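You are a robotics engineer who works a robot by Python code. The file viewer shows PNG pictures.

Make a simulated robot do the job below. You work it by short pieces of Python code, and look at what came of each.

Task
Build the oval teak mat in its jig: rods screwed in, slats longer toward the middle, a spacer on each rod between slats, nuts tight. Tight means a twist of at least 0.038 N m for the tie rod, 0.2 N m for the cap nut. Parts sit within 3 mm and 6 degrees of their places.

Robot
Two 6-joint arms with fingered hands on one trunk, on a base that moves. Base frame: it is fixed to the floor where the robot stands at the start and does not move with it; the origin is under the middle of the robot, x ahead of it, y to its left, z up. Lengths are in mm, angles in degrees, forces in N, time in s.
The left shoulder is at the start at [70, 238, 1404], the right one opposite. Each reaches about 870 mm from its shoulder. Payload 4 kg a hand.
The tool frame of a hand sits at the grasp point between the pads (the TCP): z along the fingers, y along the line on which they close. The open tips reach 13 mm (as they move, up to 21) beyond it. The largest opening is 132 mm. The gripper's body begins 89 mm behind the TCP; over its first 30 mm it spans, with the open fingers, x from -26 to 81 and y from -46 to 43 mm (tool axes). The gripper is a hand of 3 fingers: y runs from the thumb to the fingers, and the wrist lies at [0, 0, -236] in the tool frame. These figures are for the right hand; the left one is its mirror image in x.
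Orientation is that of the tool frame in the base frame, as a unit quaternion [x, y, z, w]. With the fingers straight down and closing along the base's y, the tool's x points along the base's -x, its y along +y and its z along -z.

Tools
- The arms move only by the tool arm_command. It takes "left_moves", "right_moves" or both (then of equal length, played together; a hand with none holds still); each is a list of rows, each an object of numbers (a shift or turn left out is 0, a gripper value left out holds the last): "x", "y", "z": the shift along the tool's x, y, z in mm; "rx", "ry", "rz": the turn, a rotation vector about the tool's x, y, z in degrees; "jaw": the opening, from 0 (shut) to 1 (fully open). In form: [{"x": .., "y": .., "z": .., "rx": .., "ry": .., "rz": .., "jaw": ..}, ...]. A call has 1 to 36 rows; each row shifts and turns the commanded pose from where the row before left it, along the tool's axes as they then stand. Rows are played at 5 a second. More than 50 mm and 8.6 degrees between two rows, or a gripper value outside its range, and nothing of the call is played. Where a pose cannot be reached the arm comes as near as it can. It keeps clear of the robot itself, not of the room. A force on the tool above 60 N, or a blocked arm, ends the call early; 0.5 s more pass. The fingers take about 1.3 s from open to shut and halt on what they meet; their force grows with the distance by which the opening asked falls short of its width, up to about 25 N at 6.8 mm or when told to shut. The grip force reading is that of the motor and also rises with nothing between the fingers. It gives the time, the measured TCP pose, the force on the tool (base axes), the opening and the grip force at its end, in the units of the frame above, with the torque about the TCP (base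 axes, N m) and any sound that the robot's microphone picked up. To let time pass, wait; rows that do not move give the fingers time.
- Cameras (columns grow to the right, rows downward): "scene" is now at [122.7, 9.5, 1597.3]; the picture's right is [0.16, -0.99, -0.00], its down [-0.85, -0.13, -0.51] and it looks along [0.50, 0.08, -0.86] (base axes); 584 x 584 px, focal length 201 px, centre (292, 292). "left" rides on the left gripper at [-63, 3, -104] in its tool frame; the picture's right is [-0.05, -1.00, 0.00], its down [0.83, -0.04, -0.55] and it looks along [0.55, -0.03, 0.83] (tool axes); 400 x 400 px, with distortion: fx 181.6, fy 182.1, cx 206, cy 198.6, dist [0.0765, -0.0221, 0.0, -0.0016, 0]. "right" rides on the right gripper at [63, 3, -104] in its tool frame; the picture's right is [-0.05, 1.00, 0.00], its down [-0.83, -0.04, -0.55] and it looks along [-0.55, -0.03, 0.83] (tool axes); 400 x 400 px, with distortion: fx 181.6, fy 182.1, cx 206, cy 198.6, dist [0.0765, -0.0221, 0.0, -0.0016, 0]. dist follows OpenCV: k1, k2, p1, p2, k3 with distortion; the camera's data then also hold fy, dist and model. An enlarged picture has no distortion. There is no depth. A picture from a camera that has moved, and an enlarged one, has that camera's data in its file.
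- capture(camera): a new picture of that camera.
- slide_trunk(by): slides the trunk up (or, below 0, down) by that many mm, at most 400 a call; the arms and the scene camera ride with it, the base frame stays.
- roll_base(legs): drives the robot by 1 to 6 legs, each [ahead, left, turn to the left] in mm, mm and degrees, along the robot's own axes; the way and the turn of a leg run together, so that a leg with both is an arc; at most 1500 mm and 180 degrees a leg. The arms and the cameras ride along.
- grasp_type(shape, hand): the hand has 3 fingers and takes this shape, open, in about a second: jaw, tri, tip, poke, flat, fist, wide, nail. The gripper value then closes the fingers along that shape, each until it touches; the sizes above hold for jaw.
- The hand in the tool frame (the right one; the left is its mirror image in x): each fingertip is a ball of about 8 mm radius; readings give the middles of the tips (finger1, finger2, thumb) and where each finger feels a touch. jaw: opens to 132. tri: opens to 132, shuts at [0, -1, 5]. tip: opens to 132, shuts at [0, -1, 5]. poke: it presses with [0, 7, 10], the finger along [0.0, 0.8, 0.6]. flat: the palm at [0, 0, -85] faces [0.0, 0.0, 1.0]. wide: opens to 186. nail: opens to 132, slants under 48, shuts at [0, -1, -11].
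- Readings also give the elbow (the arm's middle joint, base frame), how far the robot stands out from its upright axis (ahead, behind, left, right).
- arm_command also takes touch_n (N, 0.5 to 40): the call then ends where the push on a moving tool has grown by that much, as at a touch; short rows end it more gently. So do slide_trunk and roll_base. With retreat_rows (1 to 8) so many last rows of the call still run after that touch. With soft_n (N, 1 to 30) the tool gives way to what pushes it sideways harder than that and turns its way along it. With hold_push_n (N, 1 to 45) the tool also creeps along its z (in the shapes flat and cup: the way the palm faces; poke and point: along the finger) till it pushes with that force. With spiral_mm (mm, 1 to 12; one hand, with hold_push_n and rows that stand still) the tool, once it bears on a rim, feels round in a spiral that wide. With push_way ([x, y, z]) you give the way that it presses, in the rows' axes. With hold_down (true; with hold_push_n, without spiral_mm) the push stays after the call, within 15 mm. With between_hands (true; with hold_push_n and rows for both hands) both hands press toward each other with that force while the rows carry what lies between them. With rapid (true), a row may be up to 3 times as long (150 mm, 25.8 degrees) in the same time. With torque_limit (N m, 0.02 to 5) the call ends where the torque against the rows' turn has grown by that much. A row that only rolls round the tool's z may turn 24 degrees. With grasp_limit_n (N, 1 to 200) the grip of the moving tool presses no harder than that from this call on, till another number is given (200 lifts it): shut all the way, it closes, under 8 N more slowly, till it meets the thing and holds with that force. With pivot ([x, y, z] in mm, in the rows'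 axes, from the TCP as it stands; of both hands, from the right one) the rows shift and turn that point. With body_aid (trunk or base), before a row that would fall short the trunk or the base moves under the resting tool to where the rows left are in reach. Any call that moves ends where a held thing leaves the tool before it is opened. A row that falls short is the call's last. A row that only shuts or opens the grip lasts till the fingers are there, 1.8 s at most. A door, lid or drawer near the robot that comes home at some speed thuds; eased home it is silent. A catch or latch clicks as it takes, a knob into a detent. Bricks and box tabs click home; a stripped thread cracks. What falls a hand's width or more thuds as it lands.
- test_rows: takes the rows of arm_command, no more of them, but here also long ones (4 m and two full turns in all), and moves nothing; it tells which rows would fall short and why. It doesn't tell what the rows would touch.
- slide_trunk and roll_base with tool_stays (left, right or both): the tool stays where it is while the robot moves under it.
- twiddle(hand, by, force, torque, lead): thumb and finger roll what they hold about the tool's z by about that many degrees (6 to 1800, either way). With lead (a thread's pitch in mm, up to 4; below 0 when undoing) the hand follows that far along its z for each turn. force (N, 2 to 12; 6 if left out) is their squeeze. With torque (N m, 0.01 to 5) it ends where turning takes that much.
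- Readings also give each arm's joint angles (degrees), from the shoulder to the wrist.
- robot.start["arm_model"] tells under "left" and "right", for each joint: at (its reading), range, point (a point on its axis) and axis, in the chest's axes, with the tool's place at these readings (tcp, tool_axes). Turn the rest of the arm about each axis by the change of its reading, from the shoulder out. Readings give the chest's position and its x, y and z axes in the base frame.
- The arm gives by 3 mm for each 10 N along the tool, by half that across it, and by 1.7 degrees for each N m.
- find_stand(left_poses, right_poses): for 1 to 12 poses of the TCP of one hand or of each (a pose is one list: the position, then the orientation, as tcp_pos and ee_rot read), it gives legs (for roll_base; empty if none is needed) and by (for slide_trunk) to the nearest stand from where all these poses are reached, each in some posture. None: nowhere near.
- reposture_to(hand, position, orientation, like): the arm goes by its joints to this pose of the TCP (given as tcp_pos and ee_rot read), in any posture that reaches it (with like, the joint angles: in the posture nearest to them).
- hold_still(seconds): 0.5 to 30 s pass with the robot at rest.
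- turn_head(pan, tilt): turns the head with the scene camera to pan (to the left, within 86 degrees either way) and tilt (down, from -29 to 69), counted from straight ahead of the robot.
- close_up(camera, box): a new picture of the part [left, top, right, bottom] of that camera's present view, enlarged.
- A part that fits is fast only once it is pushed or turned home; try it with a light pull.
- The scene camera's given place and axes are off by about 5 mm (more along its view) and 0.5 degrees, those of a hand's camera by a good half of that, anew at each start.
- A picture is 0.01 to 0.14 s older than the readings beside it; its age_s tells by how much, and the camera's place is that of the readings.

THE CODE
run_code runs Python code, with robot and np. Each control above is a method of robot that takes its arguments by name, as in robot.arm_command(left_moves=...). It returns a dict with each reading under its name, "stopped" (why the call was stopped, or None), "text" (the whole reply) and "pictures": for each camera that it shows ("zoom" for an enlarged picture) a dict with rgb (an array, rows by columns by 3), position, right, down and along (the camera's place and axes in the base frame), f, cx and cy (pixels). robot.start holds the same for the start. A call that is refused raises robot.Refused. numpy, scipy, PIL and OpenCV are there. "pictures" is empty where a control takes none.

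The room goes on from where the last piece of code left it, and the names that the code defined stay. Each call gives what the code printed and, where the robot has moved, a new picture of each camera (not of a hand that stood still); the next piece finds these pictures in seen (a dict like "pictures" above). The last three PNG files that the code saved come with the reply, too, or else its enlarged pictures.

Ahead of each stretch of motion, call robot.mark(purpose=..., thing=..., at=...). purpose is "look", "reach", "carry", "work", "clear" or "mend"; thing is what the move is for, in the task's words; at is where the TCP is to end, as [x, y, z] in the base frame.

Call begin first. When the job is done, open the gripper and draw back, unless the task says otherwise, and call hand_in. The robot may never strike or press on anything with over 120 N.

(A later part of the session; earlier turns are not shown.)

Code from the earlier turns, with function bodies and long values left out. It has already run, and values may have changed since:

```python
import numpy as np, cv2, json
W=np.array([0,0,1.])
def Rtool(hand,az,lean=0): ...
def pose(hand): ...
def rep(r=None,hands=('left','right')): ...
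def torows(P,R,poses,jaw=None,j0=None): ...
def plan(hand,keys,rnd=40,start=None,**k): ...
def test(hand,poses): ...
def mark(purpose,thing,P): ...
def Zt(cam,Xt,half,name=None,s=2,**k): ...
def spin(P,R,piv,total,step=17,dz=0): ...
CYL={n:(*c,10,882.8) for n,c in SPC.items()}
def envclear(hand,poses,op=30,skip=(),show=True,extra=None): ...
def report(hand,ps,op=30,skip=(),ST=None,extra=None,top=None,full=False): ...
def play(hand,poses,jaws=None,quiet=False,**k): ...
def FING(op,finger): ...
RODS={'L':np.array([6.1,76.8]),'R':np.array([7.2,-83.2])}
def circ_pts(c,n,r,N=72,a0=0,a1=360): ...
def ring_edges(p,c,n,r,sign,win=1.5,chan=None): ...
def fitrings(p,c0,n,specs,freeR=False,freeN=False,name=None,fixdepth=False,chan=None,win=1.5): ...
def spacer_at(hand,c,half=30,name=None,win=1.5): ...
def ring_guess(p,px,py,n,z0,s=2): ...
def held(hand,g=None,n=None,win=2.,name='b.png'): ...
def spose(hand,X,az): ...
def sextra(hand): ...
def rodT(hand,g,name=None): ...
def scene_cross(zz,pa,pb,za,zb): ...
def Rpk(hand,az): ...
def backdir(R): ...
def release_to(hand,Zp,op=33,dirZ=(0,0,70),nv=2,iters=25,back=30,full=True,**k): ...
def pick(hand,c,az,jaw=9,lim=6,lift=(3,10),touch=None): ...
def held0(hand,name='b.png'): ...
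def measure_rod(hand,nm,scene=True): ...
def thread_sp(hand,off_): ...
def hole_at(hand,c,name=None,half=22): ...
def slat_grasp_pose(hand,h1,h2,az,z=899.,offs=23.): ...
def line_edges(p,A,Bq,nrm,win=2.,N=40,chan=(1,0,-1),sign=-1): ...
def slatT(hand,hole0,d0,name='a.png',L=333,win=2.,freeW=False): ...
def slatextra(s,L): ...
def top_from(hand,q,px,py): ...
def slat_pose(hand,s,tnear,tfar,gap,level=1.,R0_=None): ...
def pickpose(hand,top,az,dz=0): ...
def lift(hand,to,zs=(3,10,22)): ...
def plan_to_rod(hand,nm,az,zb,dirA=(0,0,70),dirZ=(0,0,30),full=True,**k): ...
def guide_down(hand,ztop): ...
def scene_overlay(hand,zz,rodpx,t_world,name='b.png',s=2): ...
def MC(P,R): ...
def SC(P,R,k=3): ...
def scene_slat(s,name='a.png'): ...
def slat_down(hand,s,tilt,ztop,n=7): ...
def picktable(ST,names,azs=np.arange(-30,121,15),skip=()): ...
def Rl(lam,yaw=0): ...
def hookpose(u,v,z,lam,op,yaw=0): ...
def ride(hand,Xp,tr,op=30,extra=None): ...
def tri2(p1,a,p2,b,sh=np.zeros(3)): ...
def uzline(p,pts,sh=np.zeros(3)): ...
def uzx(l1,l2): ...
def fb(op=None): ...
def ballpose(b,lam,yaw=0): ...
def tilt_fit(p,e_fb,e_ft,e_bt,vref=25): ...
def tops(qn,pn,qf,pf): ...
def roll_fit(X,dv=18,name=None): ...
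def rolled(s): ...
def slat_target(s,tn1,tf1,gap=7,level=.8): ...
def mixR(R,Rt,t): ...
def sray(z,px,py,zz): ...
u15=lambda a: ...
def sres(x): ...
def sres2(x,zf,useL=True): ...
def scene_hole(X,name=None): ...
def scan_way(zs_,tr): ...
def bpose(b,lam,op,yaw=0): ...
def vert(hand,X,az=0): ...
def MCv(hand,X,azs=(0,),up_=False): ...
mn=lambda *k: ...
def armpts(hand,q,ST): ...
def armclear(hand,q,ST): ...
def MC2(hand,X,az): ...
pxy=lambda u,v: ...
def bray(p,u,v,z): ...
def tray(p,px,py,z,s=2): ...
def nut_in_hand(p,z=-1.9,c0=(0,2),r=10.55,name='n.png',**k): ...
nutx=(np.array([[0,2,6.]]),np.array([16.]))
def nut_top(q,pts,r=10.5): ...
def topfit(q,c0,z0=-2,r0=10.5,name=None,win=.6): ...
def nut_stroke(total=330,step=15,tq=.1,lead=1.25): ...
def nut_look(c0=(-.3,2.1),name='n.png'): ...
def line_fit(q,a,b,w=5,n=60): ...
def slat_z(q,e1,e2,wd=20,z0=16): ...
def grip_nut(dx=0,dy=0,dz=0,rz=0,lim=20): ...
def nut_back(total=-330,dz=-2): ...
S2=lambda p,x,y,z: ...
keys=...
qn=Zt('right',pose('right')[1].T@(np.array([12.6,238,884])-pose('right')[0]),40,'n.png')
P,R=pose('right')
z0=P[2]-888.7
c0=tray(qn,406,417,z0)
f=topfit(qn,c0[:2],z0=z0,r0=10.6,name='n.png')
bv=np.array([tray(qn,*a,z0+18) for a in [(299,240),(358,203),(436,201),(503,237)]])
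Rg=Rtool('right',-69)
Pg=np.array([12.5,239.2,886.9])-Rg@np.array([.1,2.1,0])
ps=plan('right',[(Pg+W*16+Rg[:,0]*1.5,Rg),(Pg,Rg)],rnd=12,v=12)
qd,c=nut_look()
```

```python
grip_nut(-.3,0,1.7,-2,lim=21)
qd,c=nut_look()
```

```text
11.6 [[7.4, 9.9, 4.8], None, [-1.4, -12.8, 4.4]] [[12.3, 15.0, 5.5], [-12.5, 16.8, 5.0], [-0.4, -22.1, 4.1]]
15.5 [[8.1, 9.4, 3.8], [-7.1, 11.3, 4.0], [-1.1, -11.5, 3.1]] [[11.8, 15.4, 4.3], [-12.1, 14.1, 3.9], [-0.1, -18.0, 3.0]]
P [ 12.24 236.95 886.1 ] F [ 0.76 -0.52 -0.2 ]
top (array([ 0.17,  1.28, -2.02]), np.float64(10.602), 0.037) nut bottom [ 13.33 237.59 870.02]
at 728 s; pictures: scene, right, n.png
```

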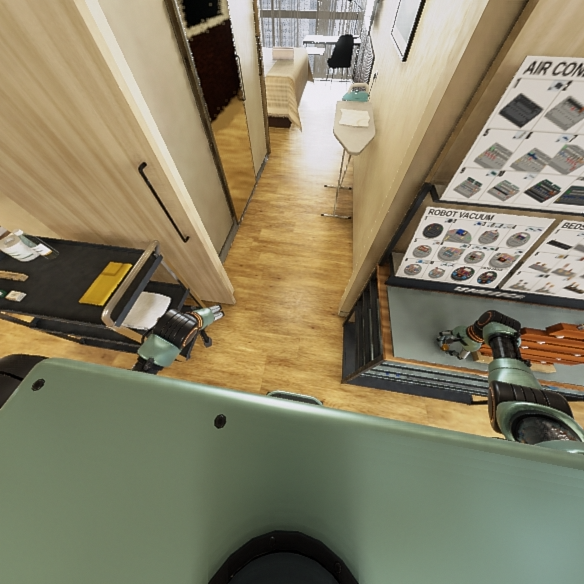

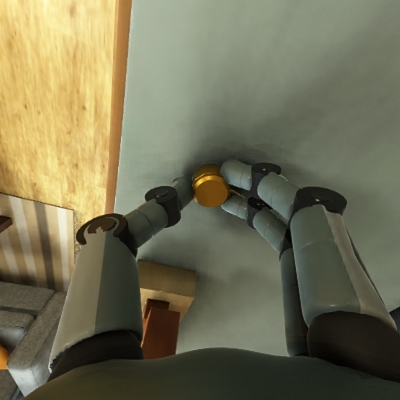

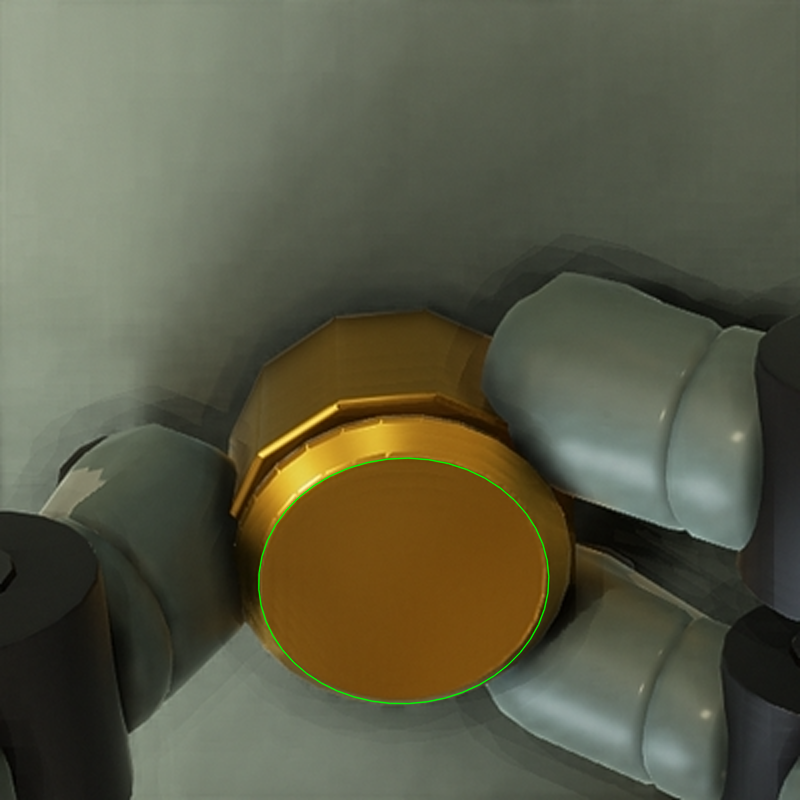

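```python
del CYL['n2']
RODS['L']=(7.0,77.0)
P,R=pose('right');Rs=Rtool('right',33)
Ph=np.r_[RODS['L'],1216]-Rs@np.array([14,2,0])
keys=[(P+np.array([-3,14,45]),R),(np.array([6,272,1040.]),mixR(R,Rs,.15)),(np.array([12,245,1175.]),mixR(R,Rs,.5)),(np.array([20,150,1238.]),mixR(R,Rs,.88)),(Ph+np.array([0,22,13]),Rs),(Ph,Rs)]
ps=plan('right',keys,rnd=55,v=38)
report('right',ps,op=20,extra=nutx,full=True);envclear('right',ps,op=20,extra=nutx);test('right',ps)
Ps=np.r_[RODS['L'],1195]-Rs@np.array([0,2,0])
r_=robot.test_rows(right_moves=torows(P,R,[ps[5],ps[10],ps[-1],(Ps,Rs)]+spin(Ps,Rs,np.array([0,2,0.]),330)));print(r_['text'][:200])
```

```text
[[  11  242  903   18   35   48   35  -73  -47   15   28   11]
 [   9  252  938   13   38   60   38  -80  -42   21   37   28]
 [   8  259  974   10   41   70   41  -85  -42   19   52   36]
 [   7  265 1010    8   45   77   44  -89  -43   18   73   47]
 [   7  268 1046    8   49   82   48  -93  -46   16   98   48]
 [   8  264 1078    8   52   85   52  -95  -52   14  120   52]
 [   9  259 1105    9   55   87   55  -97  -58   12  129   55]
 [  10  253 1133   11   58   88   58 -100  -64   11  129   62]
 [  11  246 1159   13   61   88   60 -102  -71   10  129   64]
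 [  13  234 1179   15   62   86   61 -103  -80    9  129   66]
 [  14  218 1193   18   63   83   61 -105  -90    9  129   67]
 [  16  200 1205   21   63   80   60 -106 -100    9  129   60]
 [  17  182 1217   25   63   76   58 -108 -112    7  129   52]
 [  19  164 1228   29   62   71   54 -109 -123    6  129   50]
 [  20  143 1235   34   61   65   50 -110 -135    5  129   46]
 [  20  118 1232   40   59   57   44 -109 -149    6  129   36]
 [  20   94 1222   46   58   48   38 -106 -159    9  129   18]
 [  20   83 1216   49   57   42   34 -104 -163    9  129    8]]
18 rows; margin 5.0 (row 14), arm 28, hand 8 (row 17), jump 14 end q [  49.   57.    0.   42.   34. -104. -163.]
  clear [('rodL', (8.0, 38, 17)), ('A1', (17.8, 4, 0)), ('D1', (18.7, 10, 0)), ('C1', (20.8, 38, 17))]
every row is in reach
right fingertips at the last pose, as now bent (base frame): [[420.0, 63.0, 1213.0], [434.0, 82.0, 1213.0], [454.0, 54.0, 1214.0]]
every row is in reach
right fingertips at the last pose, as now bent (base frame): [[415.0, 44.0, 1192.0], [419.0, 67.0, 1192.0], [449.0, 53.0, 1193.0]]
at 728 s; pictures: scene
```

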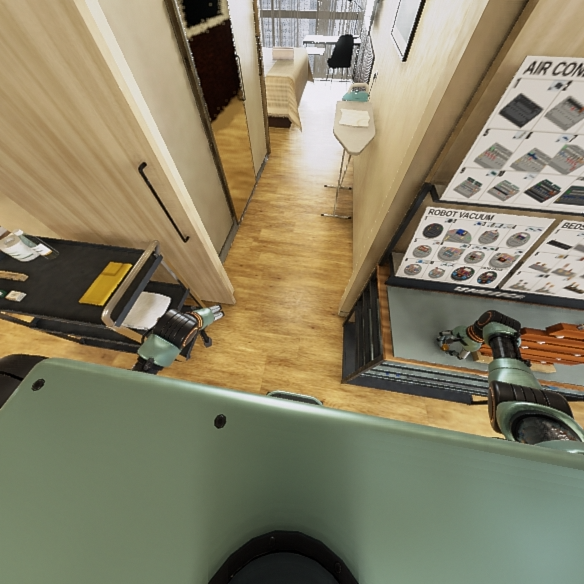

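```python
mark('carry','cap nut',(*RODS['L'],1195))
r=play('right',ps);print(r['right_fingertips'],r.get('right_touch'))
qb2,c=nut_look(c0=(0,1.6))
```

```text
stopped: None | t 732.4
right joints allow a turn about the tool's z of: [330.0, -10.0] stops so far: 1
right P [  20.77   82.79 1216.8 ] z [-0.01  0.01 -1.  ] x [-0.84 -0.55 -0.  ] F [ 0.43  0.26 -1.  ] M [-0.02  0.03 -0.01] open 18.4 grip 16.2 q [48.7, 57.0, 0.0, 43.3, 35.1, -105.0, -162.2]
stand [-433.55  799.42    0.01 1490.9 ]
[[12.7, 13.7, 4.8], [-11.6, 13.8, 4.6], [-0.1, -18.0, 3.0]] [[8.2, 9.7, 5.1], [-7.2, 10.4, 4.2], [-0.4, -12.2, 4.5]]
top (array([-0.35,  1.14, -0.99]), np.float64(10.495), 0.034) nut bottom [  20.35   84.06 1199.7 ]
at 732 s; pictures: scene, right, n.png
```

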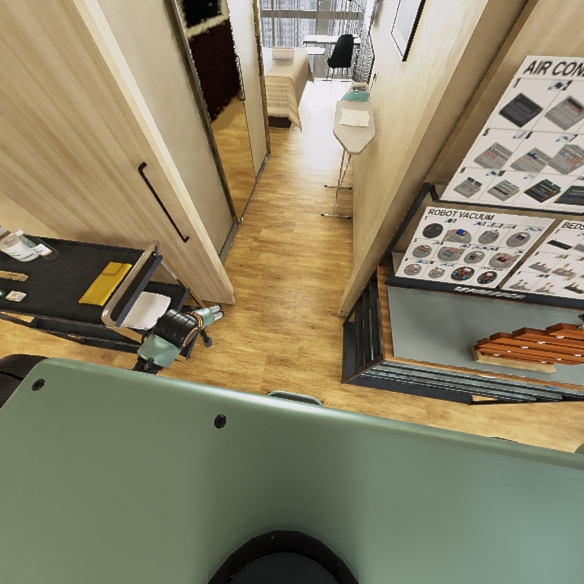

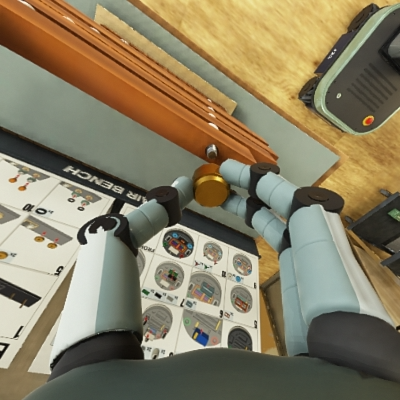

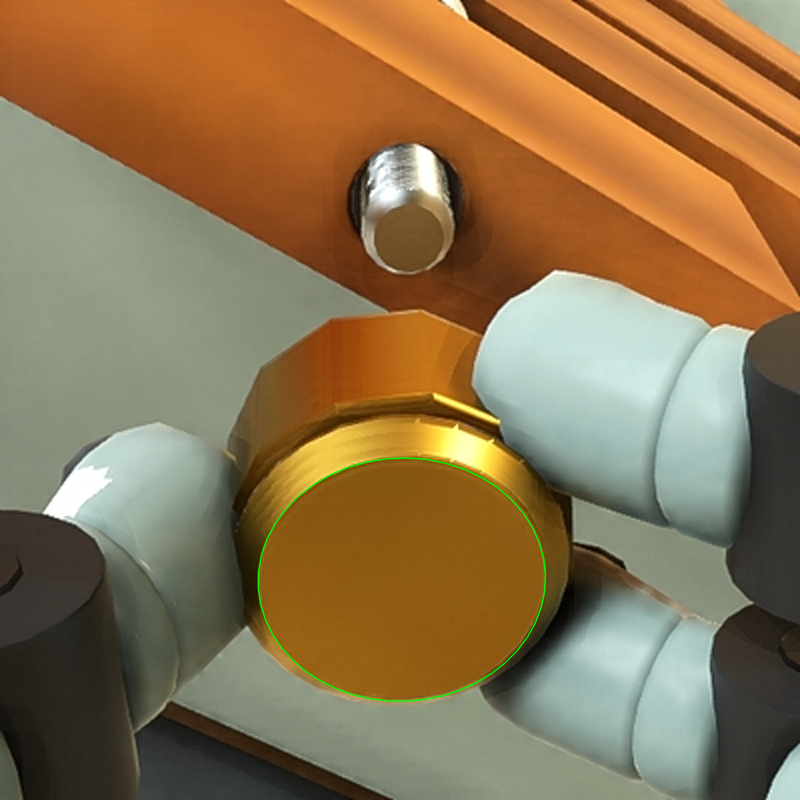

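```python
P,R=pose('right')
sz=slat_z(qb2,((300,10),(720,262)),((10,104),(370,300)));print(sz)
t=top_from('right',qb2,408,237);print('rod by height',t,R.T@(t-P))
print('rod by slat',tray(qb2,408,237,sz[0].mean()-16.4))
bv=np.array([tray(qb2,*a,16.1) for a in [(261,367),(333,319),(420,309)]]);print(bv.round(2))
m=(bv[1]+bv[2])/2;d=bv[2]-bv[1];n=np.array([d[1],-d[0],0]);n/=np.linalg.norm(n);print('nut base centre',m-13.2*n, 'top',tray(qb2,402,579,-1.9))
print(R)
```

```text
(array([44.97, 45.45]), [np.float64(0.04), np.float64(0.05)])
rod by height [   6.23   77.03 1188.2 ] [15.32  2.85 28.62]
rod by slat [15.25  2.86 28.81]
[[ 9.8  -9.29 16.1 ]
 [13.6  -3.36 16.1 ]
 [14.11  3.43 16.1 ]]
nut base centre [ 0.69  1.03 16.1 ] top [ 0.74  1.22 -1.9 ]
[[-0.84 -0.55 -0.  ]
 [-0.55  0.84  0.01]
 [-0.    0.01 -1.  ]]
at 732 s; pictures: none, as the robot has not moved
```

```python
NB=np.array([.5,1.1,16.1]);Rv=Rtool('right',33.5)
Pv=t+W*3.5-Rv@NB
ps=plan('right',[(Pv+W*3,Rv),(Pv,Rv)],rnd=3,v=7)
r=play('right',ps);P,R=pose('right');print('nut',P+R@NB,'rod',t)
e=R.T@(t-(P+R@NB));print('left',e)
if np.hypot(*e[:2])<2:
    rows=[{'z':1.5} for i in range(12)];rows[0].update(x=float(e[0]*.6),y=float(e[1]*.6))
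    r=robot.arm_command(right_moves=rows,touch_n=2.5);rep(r,('right',))
    P,R=pose('right');print('nut',P+R@NB,r['right_fingertips'],r.get('right_touch'))
qd,c=nut_look(c0=(0,1.3))
```

```text
stopped: None | t 734.5
right joints allow a turn about the tool's z of: [330.0, -10.0] stops so far: 1
right P [   6.35   75.5  1207.9 ] z [ 0. -0. -1.] x [-0.83 -0.55 -0.  ] F [ 0.52  0.22 -0.1 ] M [0.   0.   0.05] open 17.8 grip 15.7 q [43.0, 59.6, 0.0, 46.3, 40.7, -103.3, -161.5]
stand [-433.55  799.42    0.01 1490.9 ]
nut [   5.39   76.11 1191.79] rod [   6.23   77.03 1188.2 ]
left [-1.2   0.32  3.6 ]
stopped: stopped in row 11 (right hand): the force on the tool changed by as much as was asked; the commanded pose now lies on the row's line, as far along as the tool got | t 737.2
right joints allow a turn about the tool's z of: [330.0, -10.0] stops so far: 1 stopped in row 11 (right hand): the force on the tool changed by as much as was asked; the commanded pose now lies on the row's line, as far along as the tool got
right P [   6.57   77.67 1195.5 ] z [ 0. -0. -1.] x [-0.83 -0.55 -0.  ] F [-0.02  1.3   0.2 ] M [0.05 0.01 0.01] open 18.1 grip 19.0 q [41.7, 59.2, 0.0, 45.8, 41.2, -101.8, -161.4]
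stand [-433.55  799.42    0.01 1490.8 ]
nut [   5.61   78.29 1179.39] [[12.3, 14.1, 4.4], [-11.2, 13.2, 4.3], [-0.1, -17.5, 2.4]] [[8.3, 9.6, 4.4], [-7.8, 10.2, 4.8], [0.2, -12.5, 2.2]]
top (array([ 0.2 ,  1.01, -1.89]), np.float64(10.588), 0.029) nut bottom [   5.91   78.38 1179.29]
at 737 s; pictures: scene, right, n.png
```

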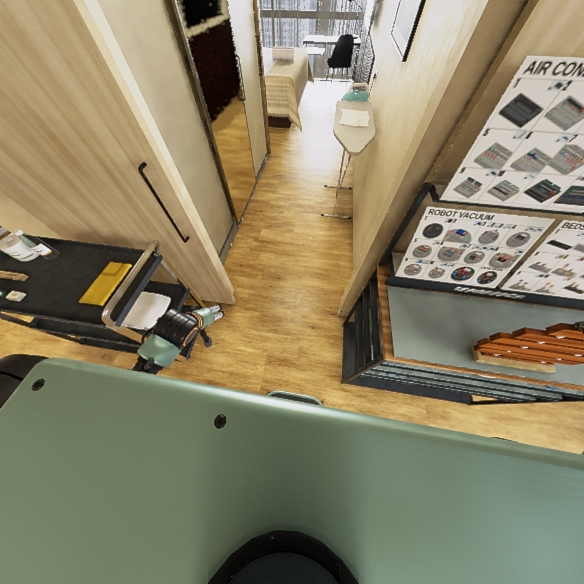

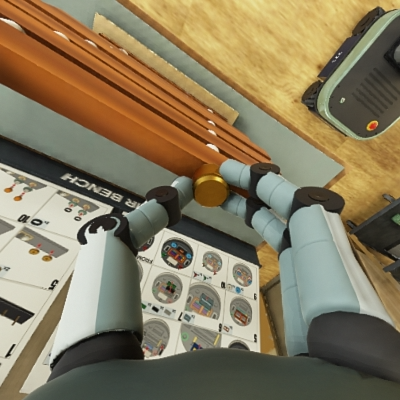

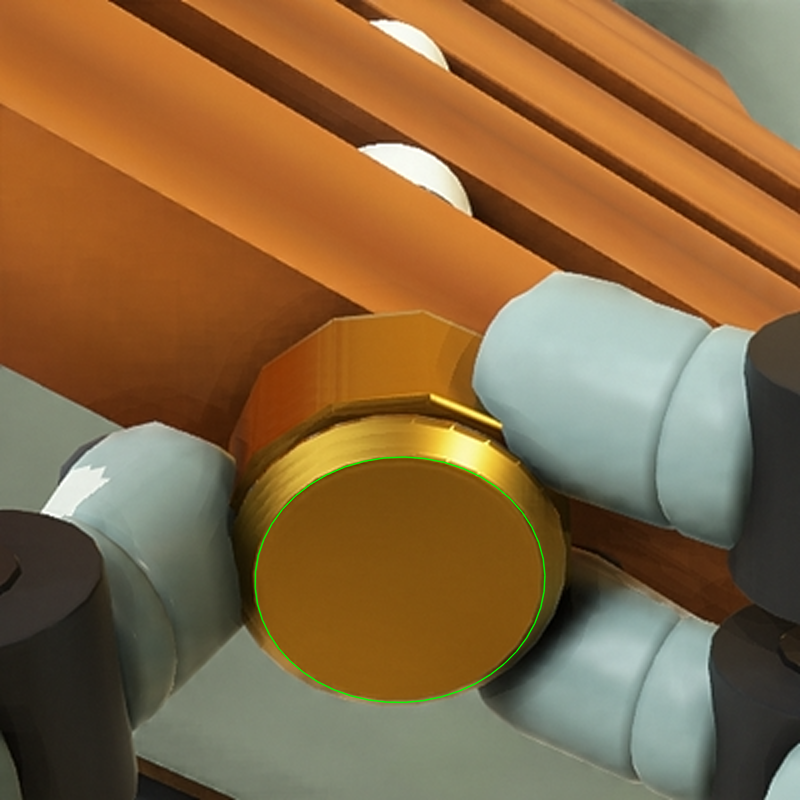

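```python
mark('work','cap nut',(*RODS['L'],1191))
P,R=pose('right');PIV1=np.array([.3,.6,0])
rows=torows(P,R,spin(P,R,PIV1,326))
r=robot.arm_command(right_moves=rows,hold_push_n=3,torque_limit=.15);rep(r,('right',));print(r['right_fingertips'],r.get('right_touch'))
qd,c=nut_look(c0=(0,1.3))
```

```text
stopped: None | t 741.9
right joints allow a turn about the tool's z of: [0.0, -330.0] stops so far: 1
right P [   7.39   77.02 1192.4 ] z [ 0.01 -0.01 -1.  ] x [-0.39 -0.92  0.  ] F [0.2  0.24 1.3 ] M [0.01 0.03 0.01] open 18.8 grip 15.7 q [41.0, 59.3, 0.0, 46.4, 41.4, -101.6, 165.1]
stand [-433.55  799.42    0.01 1491.4 ]
[[11.8, 14.0, 3.5], [-11.2, 13.2, 4.3], [-0.1, -17.5, 2.4]] [[8.1, 10.7, 3.8], [-7.8, 9.7, 3.9], [-0.7, -12.0, 3.6]]
top (array([ 0.07,  0.79, -2.65]), np.float64(10.669), 0.034) nut bottom [   6.71   77.16 1176.95]
at 742 s; pictures: scene, right, n.png
```

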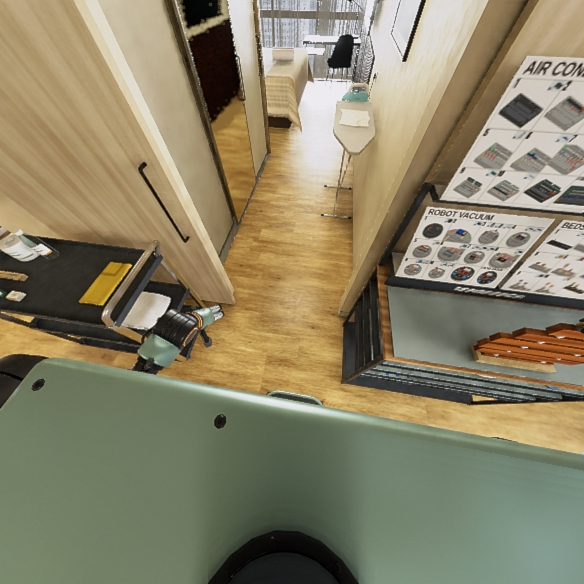

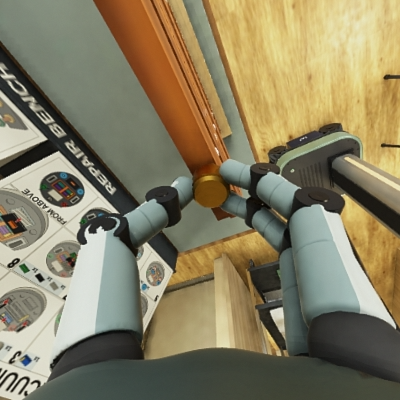

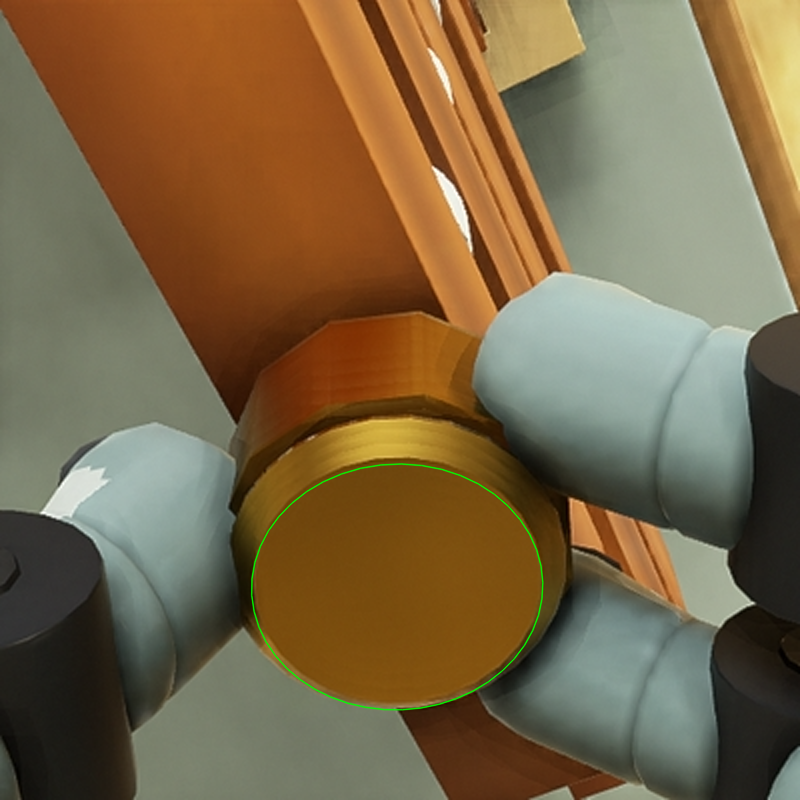

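```python
PIV=np.array([.2,1.0,0])
r=nut_back(-333,-.8)
qd,c=nut_look(c0=(0,1.3))
```

```text
stopped: None | t 747.7
right joints allow a turn about the tool's z of: [340.0, 0.0] stops so far: 1
right P [   5.66   75.13 1192.9 ] z [ 0. -0. -1.] x [-0.76 -0.65 -0.  ] F [-0.15  0.17 -0.5 ] M [-0.   -0.03  0.  ] open 34.4 grip 0.1 q [41.7, 59.1, 0.0, 45.4, 41.0, -101.5, -168.5]
stand [-433.55  799.42    0.01 1491.4 ]
None
top (array([-1.97,  1.16, -1.87]), np.float64(10.586), 0.033) nut bottom [   6.49   77.26 1176.67]
at 748 s; pictures: scene, right, n.png
```

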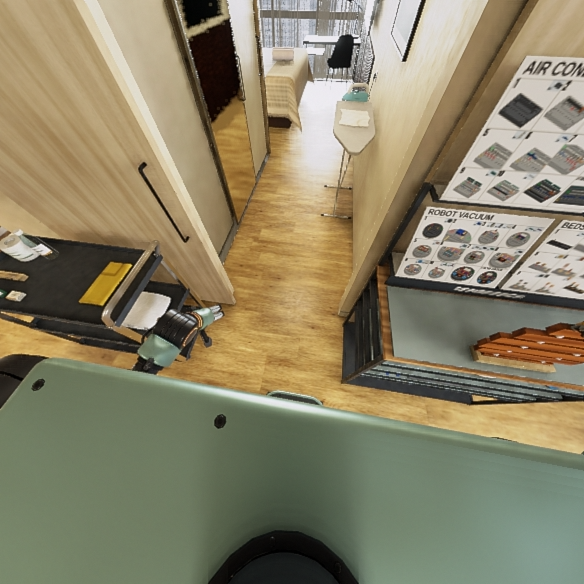

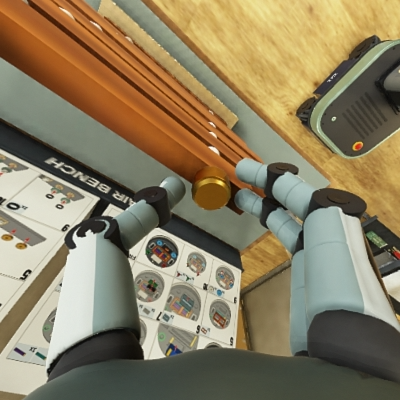

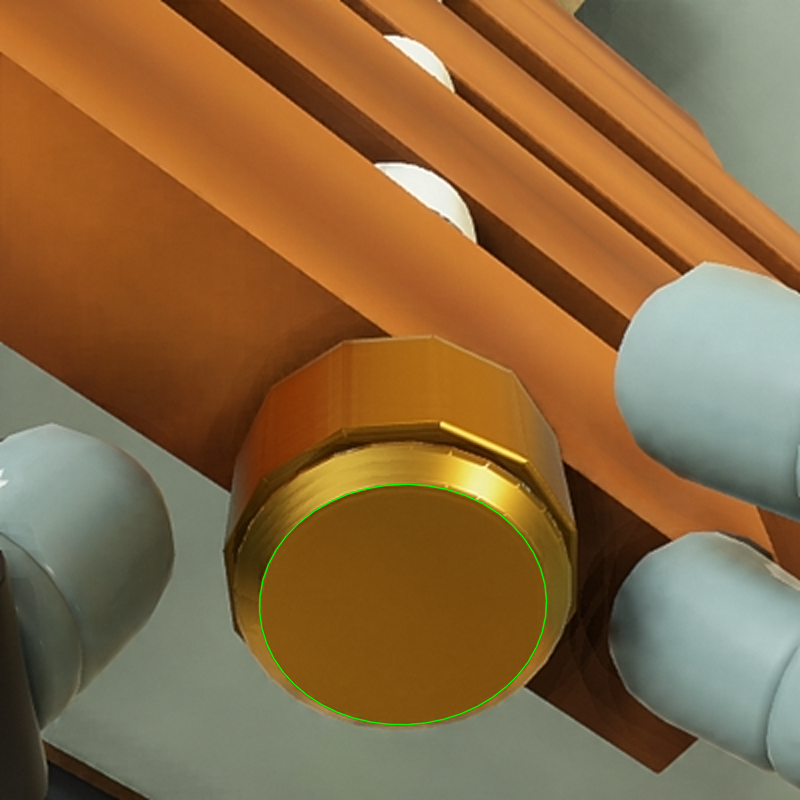

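```python
PIV=np.array([.1,1.5,0])
grip_nut(-1.8,-.8,0,0)
r=nut_stroke(330,step=16,tq=.14,lead=1.2)
qd,c=nut_look(name='a.png')
if not r['stopped']:
    r=nut_back(-330,-max(0.5,1192.3-pose('right')[0][2]))
    qd,c=nut_look()
```

```text
13.9 [[8.9, 12.9, 5.0], [-7.4, 12.1, 4.8], [1.9, -10.5, 3.3]] [[11.8, 19.0, 4.2], [-12.3, 14.3, 5.4], [0.0, -16.8, 3.4]]
P [   7.32   76.3  1192.4 ] F [ 0.76  0.02 -0.1 ]
stopped: None | t 754.3
right joints allow a turn about the tool's z of: [10.0, -330.0] stops so far: 1
right P [   7.9   79.4 1191.1] z [ 0.   -0.01 -1.  ] x [-0.34 -0.94  0.01] F [0.35 0.61 1.  ] M [-0.07  0.03 -0.01] open 19.0 grip 14.3 q [41.3, 58.8, 0.0, 46.1, 40.8, -101.4, 162.1]
stand [-433.55  799.42    0.01 1489.4 ]
[[11.8, 19.0, 4.2], [-11.7, 13.3, 4.9], [0.0, -16.8, 3.4]] [[9.6, 13.3, 5.5], [-6.1, 10.7, 5.0], [3.5, -11.4, 3.4]]
top (array([ 2.51,  2.33, -3.21]), np.float64(10.729), 0.065) nut bottom [   4.89   77.7  1176.22]
stopped: None | t 760.0
right joints allow a turn about the tool's z of: [340.0, 0.0] stops so far: 1
right P [   8.34   76.97 1191.  ] z [ 0.   -0.01 -1.  ] x [-0.76 -0.65  0.  ] F [-0.02 -0.85 -0.1 ] M [0.02 0.02 0.  ] open 35.2 grip 0.0 q [42.3, 58.7, 0.0, 45.1, 40.3, -101.5, -168.8]
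stand [-433.55  799.42    0.01 1491.3 ]
None
top (array([ 0.51,  2.27, -1.64]), np.float64(10.562), 0.035) nut bottom [   6.52   78.27 1174.53]
at 760 s; pictures: scene, a.png, n.png
```

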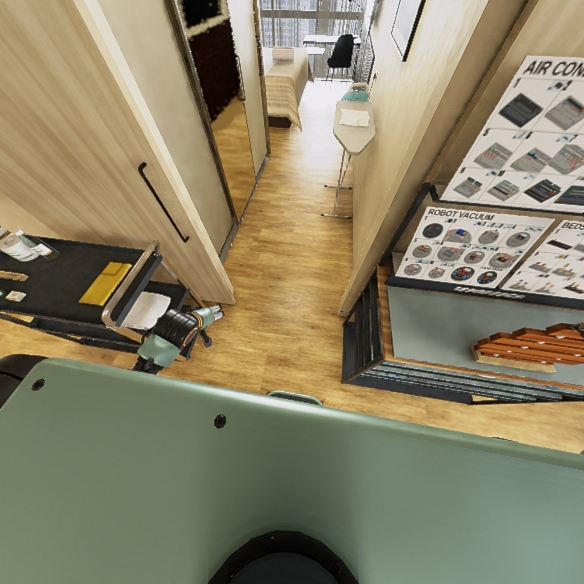

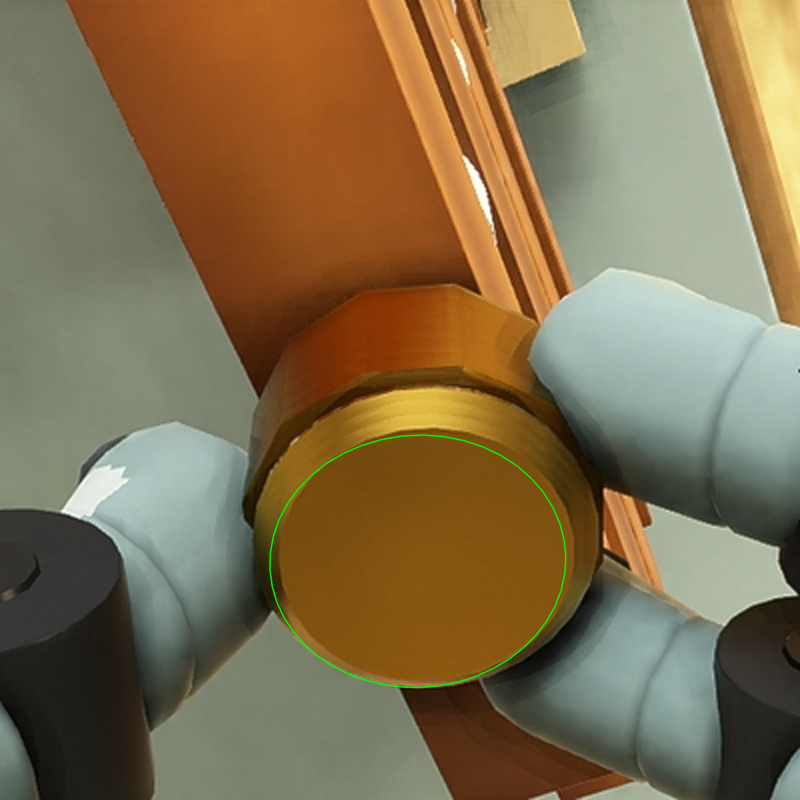

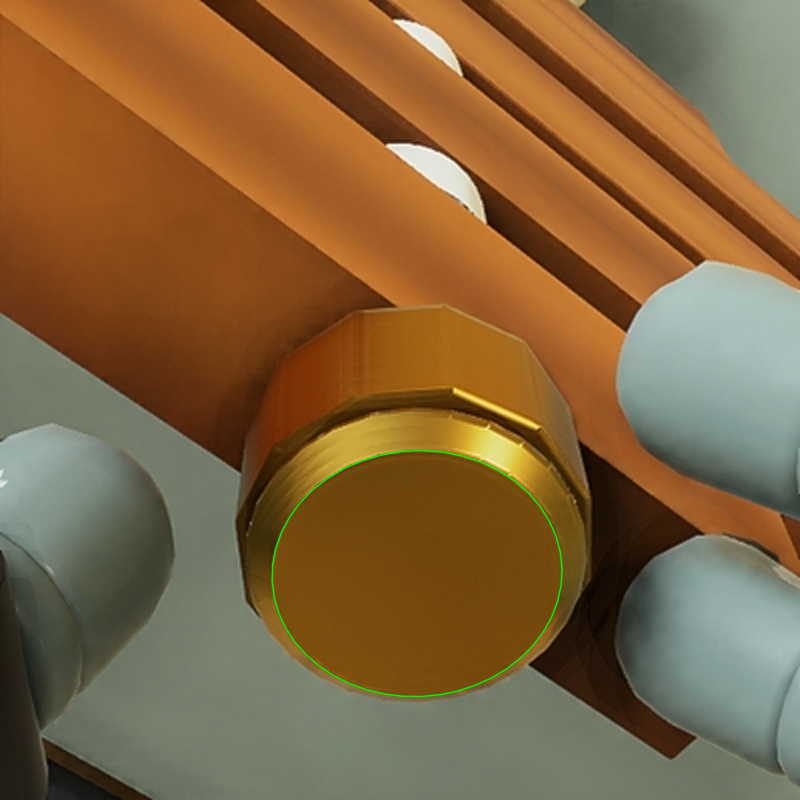

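```python
def nut_look(c0=(-.3,2.1),name='n.png',span=1.5):
    q=Zt('right',np.array([7,2,16.]),45);best=None
    for dx in np.arange(-span,span+.01,.5):
        for dy in (-1.2,-.6,0,.6,1.2):
            f=topfit(q,(c0[0]+dx,c0[1]+dy),r0=10.6)
            if 10.2<f[1]<11.0 and (best is None or f[2]<best[0][2]): best=(f,(c0[0]+dx,c0[1]+dy))
    f=topfit(q,best[1],r0=10.6,name=name);P,R=pose('right');print('top',f,'nut bottom',P+R@(f[0]+np.array([0,0,18.1])));return q,f[0]
def cycle(dx,dy,dz,rz=0,total=330,back=-330,lead=.8,step=15):
    global PIV
    grip_nut(dx,dy,dz,rz)
    q,c=nut_look((1,2.3),'a.png',3);PIV=np.array([np.clip(c[0],-1.5,3),np.clip(c[1]-.6,.5,2.6),0]);print('pivot',PIV)
    r=nut_stroke(total,step=step,tq=.14,lead=lead)
    if not r['stopped']:
        r=nut_back(back,-max(1,1192.8-pose('right')[0][2]))
    return nut_look((PIV[0],PIV[1]+.6),span=3)
qd,c=cycle(.2,.1,-.7,0,total=333,back=-306)
```

```text
14.6 [[7.9, 11.8, 5.2], [-8.1, 9.9, 5.0], [1.2, -11.7, 4.2]] [[12.5, 16.9, 6.4], [-11.5, 13.7, 5.0], [-0.2, -18.0, 3.8]]
P [   8.11   77.49 1191.3 ] F [-0.26  0.97  0.7 ]
top (array([ 1.12,  1.6 , -1.61]), np.float64(10.559), 0.033) nut bottom [   6.27   77.92 1174.8 ]
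pivot [1.12 1.   0.  ]
stopped: None | t 766.9
right joints allow a turn about the tool's z of: [0.0, -330.0] stops so far: 1
right P [   8.11   76.41 1191.3 ] z [-0. -0. -1.] x [-0.39 -0.92  0.  ] F [-0.23  1.6   0.1 ] M [0.04 0.01 0.03] open 16.1 grip 20.1 q [42.3, 58.6, 0.0, 45.1, 40.1, -101.7, 164.6]
stand [-433.55  799.42    0.01 1491.2 ]
[[12.1, 17.3, 5.0], [-11.5, 13.7, 5.0], [0.1, -17.9, 3.5]] [[7.5, 13.5, 5.1], [-7.8, 9.7, 4.6], [0.9, -11.3, 4.5]]
stopped: None | t 772.4
right joints allow a turn about the tool's z of: [310.0, -30.0] stops so far: 1
right P [   7.52   77.08 1194.  ] z [ 0. -0. -1.] x [-0.97 -0.23 -0.  ] F [-1.04  0.63  0.4 ] M [0.01 0.04 0.04] open 33.4 grip 0.2 q [42.5, 58.8, 0.0, 45.0, 40.1, -101.8, -141.8]
stand [-433.55  799.42    0.01 1491.3 ]
None
top (array([ 2.11,  1.93, -2.  ]), np.float64(10.6), 0.031) nut bottom [   5.05   78.46 1177.89]
at 772 s; pictures: scene, right, a.png, n.png
```

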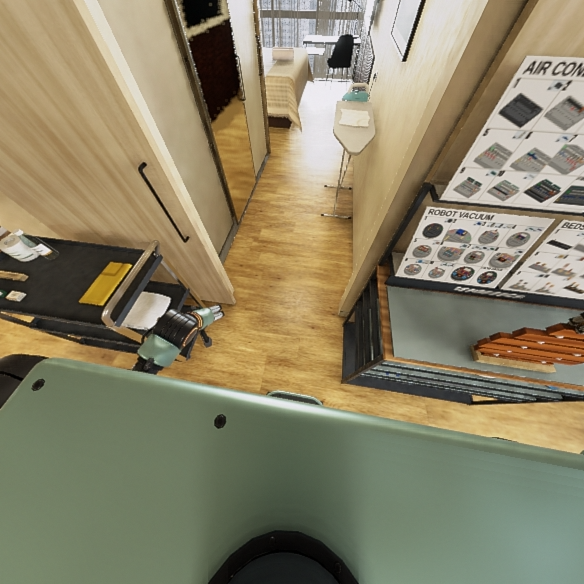

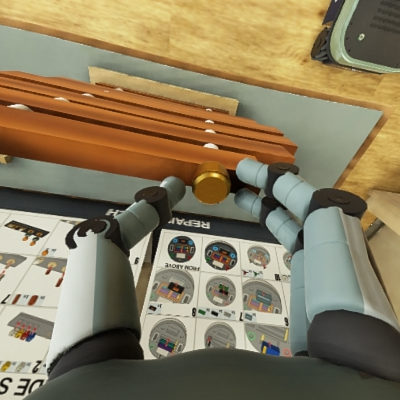

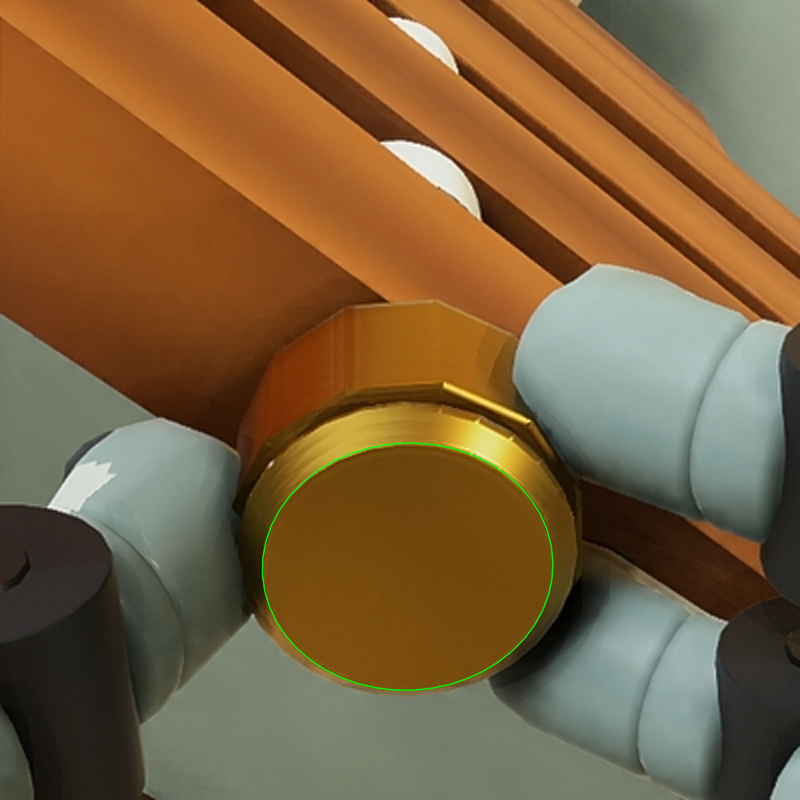

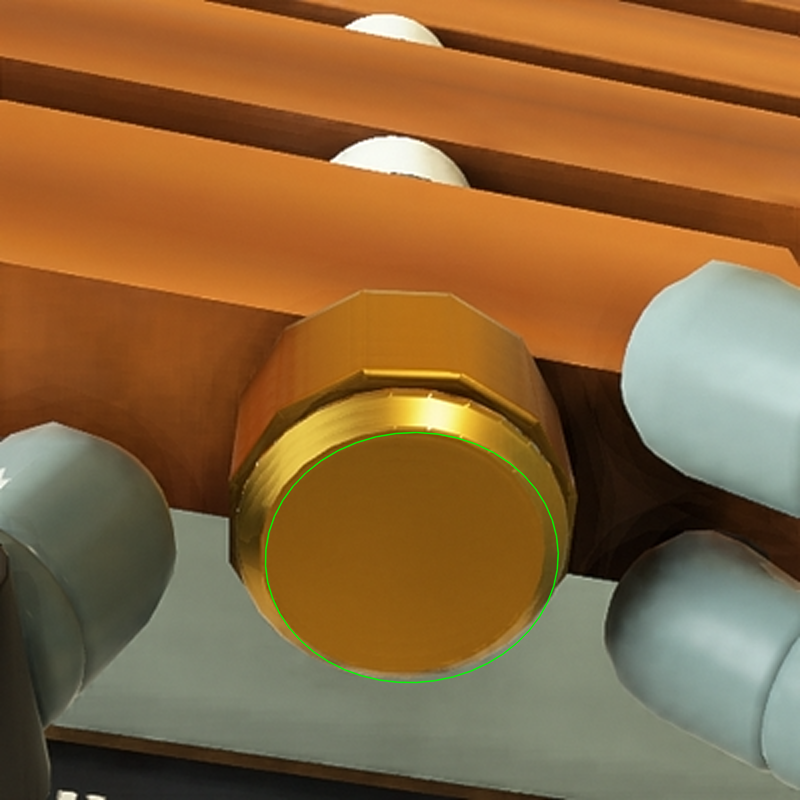

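```python
c=nut_top(qd,[(265,552),(545,556),(405,433),(405,672)]);print(c)
f=topfit(qd,c[1][:2],r0=10.6,win=.4);print(f,slat_z(qd,((10,264),(280,311)),((180,510),(222,517))))
e=f[0]
qd,c=cycle(float(np.clip(e[0]-.1,-2,2)),float(np.clip(e[1]-2.0,-1,1)),float(np.clip(e[2]+1.2,1.5,2.8)),0,total=309,back=-330,step=13)
```

```text
(array([0.16, 1.53, 1.96]), array([ 2.57,  1.51, -2.  ]), np.float64(10.101600753572136))
(array([0.41, 1.28, 1.79]), np.float64(10.214), 0.042) (array([22.98, 22.99]), [np.float64(0.06), np.float64(0.06)])
20.9 [[10.4, 11.6, 5.3], [-8.2, 9.7, 4.7], [1.7, -12.0, 2.8]] [[12.5, 15.9, 4.9], [-12.4, 13.8, 5.5], [-0.1, -16.7, 3.0]]
P [   7.85   75.76 1190.  ] F [ 0.35 -1.   -0.8 ]
top (array([ 1.27,  2.04, -2.06]), np.float64(10.606), 0.02) nut bottom [   6.18   77.47 1173.96]
pivot [1.27 1.44 0.  ]
stopped: None | t 779.9
right joints allow a turn about the tool's z of: [0.0, -340.0] stops so far: 1
right P [   8.13   78.88 1189.8 ] z [ 0.01 -0.   -1.  ] x [-0.43 -0.9  -0.  ] F [ 0.11  1.89 -1.4 ] M [0.05 0.04 0.01] open 16.4 grip 19.8 q [41.3, 58.9, 0.0, 45.9, 41.1, -101.4, 167.8]
stand [-433.55  799.42    0.01 1491.2 ]
[[12.0, 15.6, 5.2], [-12.0, 13.1, 3.6], [0.4, -15.1, 2.9]] [[10.2, 12.1, 5.3], [-7.2, 11.6, 8.3], [0.8, -11.3, 3.7]]
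stopped: None | t 785.6
right joints allow a turn about the tool's z of: [330.0, -10.0] stops so far: 1
right P [   7.89   76.93 1196.  ] z [ 0. -0. -1.] x [-0.82 -0.57 -0.  ] F [0.54 0.54 0.1 ] M [-0.02  0.02 -0.03] open 34.4 grip 0.0 q [42.5, 58.9, 0.0, 45.2, 40.2, -101.8, -162.7]
stand [-433.55  799.42    0.01 1491.8 ]
None
top (array([ 1.96,  1.63, -0.4 ]), np.float64(10.434), 0.032) nut bottom [   5.43   77.14 1178.29]
at 786 s; pictures: scene, right, a.png, n.png
```

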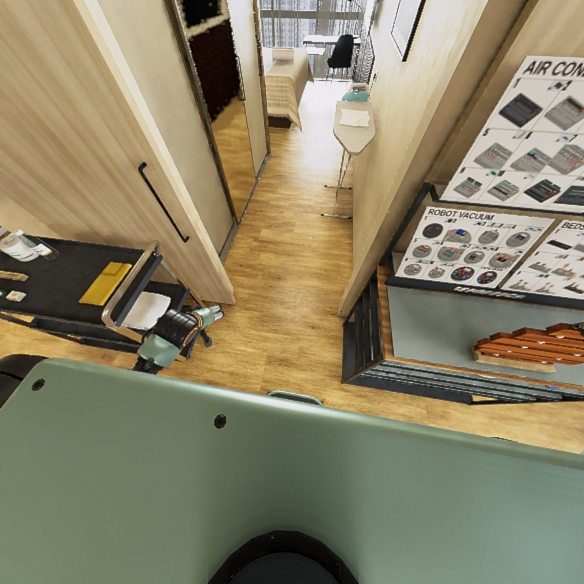

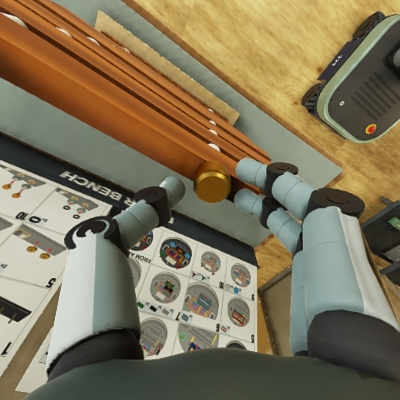

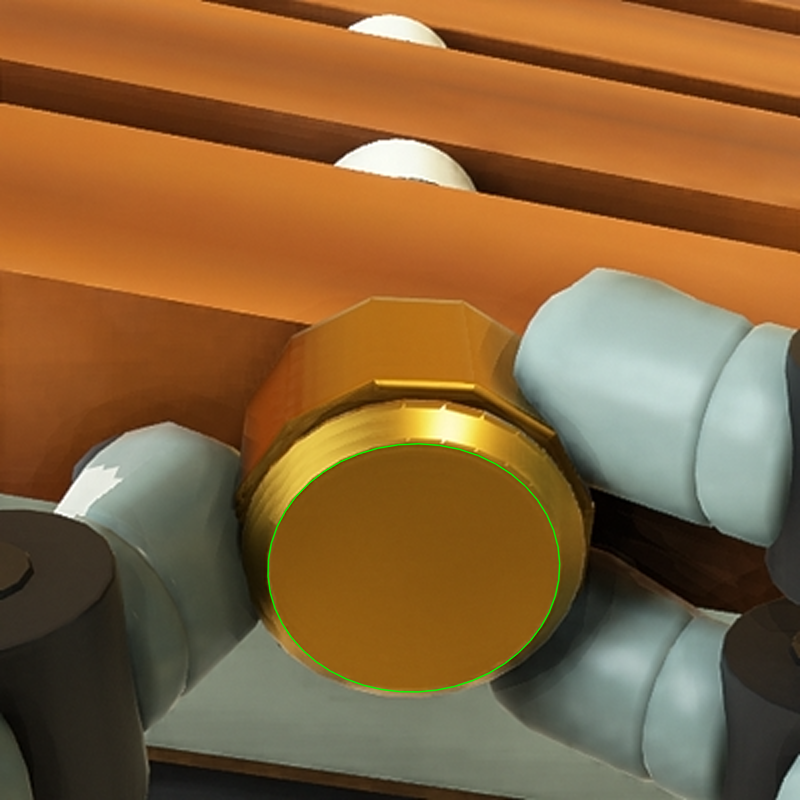

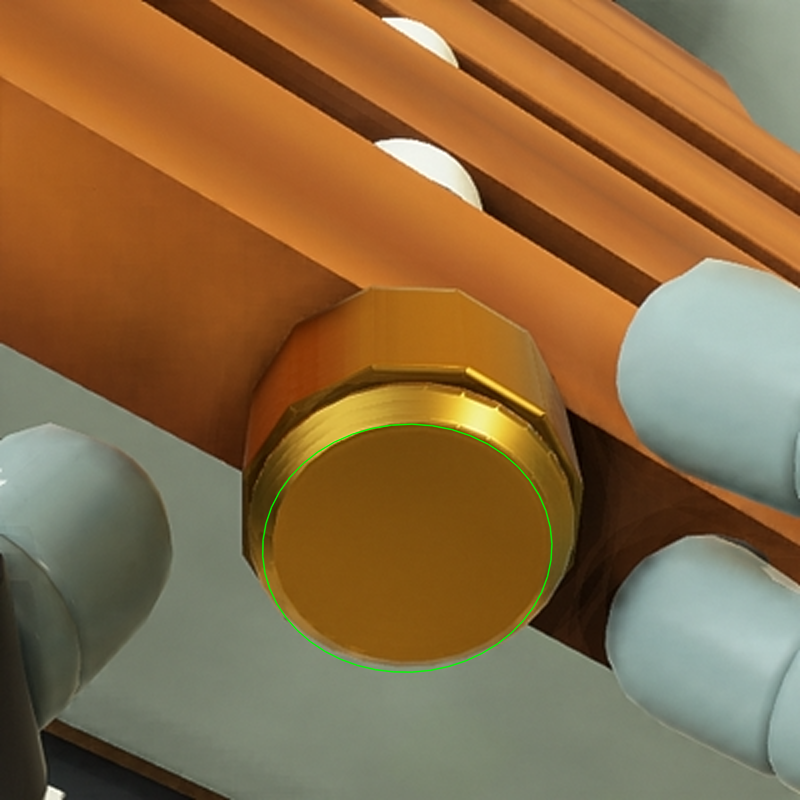

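```python
c=nut_top(qd,[(274,543),(551,547),(413,424),(413,660)]);print(c)
def topfit2(q,c,name=None):
    o=q['position'];z0=c[2];return topfit(q,c[:2],z0=z0,r0=10.6,win=.35,name=name)
c0=qd['position']+(c[0]-qd['position'])*1.0
f=topfit2(qd,c0);print(f,slat_z(qd,((10,82),(330,270)),((10,349),(225,461))))
e=f[0];P,R=pose('right');print('nut bottom',P+R@(e+np.array([0,0,18.1])))
grip_nut(float(np.clip(e[0]-.1,-1.5,1.5)),float(np.clip(e[1]-2.0,-1,1)),float(np.clip(e[2]+1.3,3.5,5.2)),0,lim=22)
q,c=nut_look((.5,2.1),'n.png',2)
```

```text
(array([-0.05,  2.14,  3.82]), array([ 3.44,  2.07, -2.  ]), np.float64(9.92477942767814))
(array([-0.22,  2.06,  4.19]), np.float64(10.564), 0.045) (array([24.36, 24.51]), [np.float64(0.04), np.float64(0.05)])
nut bottom [   7.     78.72 1173.7 ]
15.4 [[6.9, 12.5, 4.6], [-7.8, 11.8, 5.9], [-0.2, -11.1, 3.7]] [[12.0, 15.9, 4.8], [-11.6, 14.5, 4.9], [-0.1, -17.5, 4.2]]
P [   8.37   76.52 1190.4 ] F [ 0.06 -0.13 -0.2 ]
top (array([-0.02,  2.08, -1.81]), np.float64(10.579), 0.024) nut bottom [   7.29   78.19 1174.1 ]
at 787 s; pictures: scene, right, n.png
```

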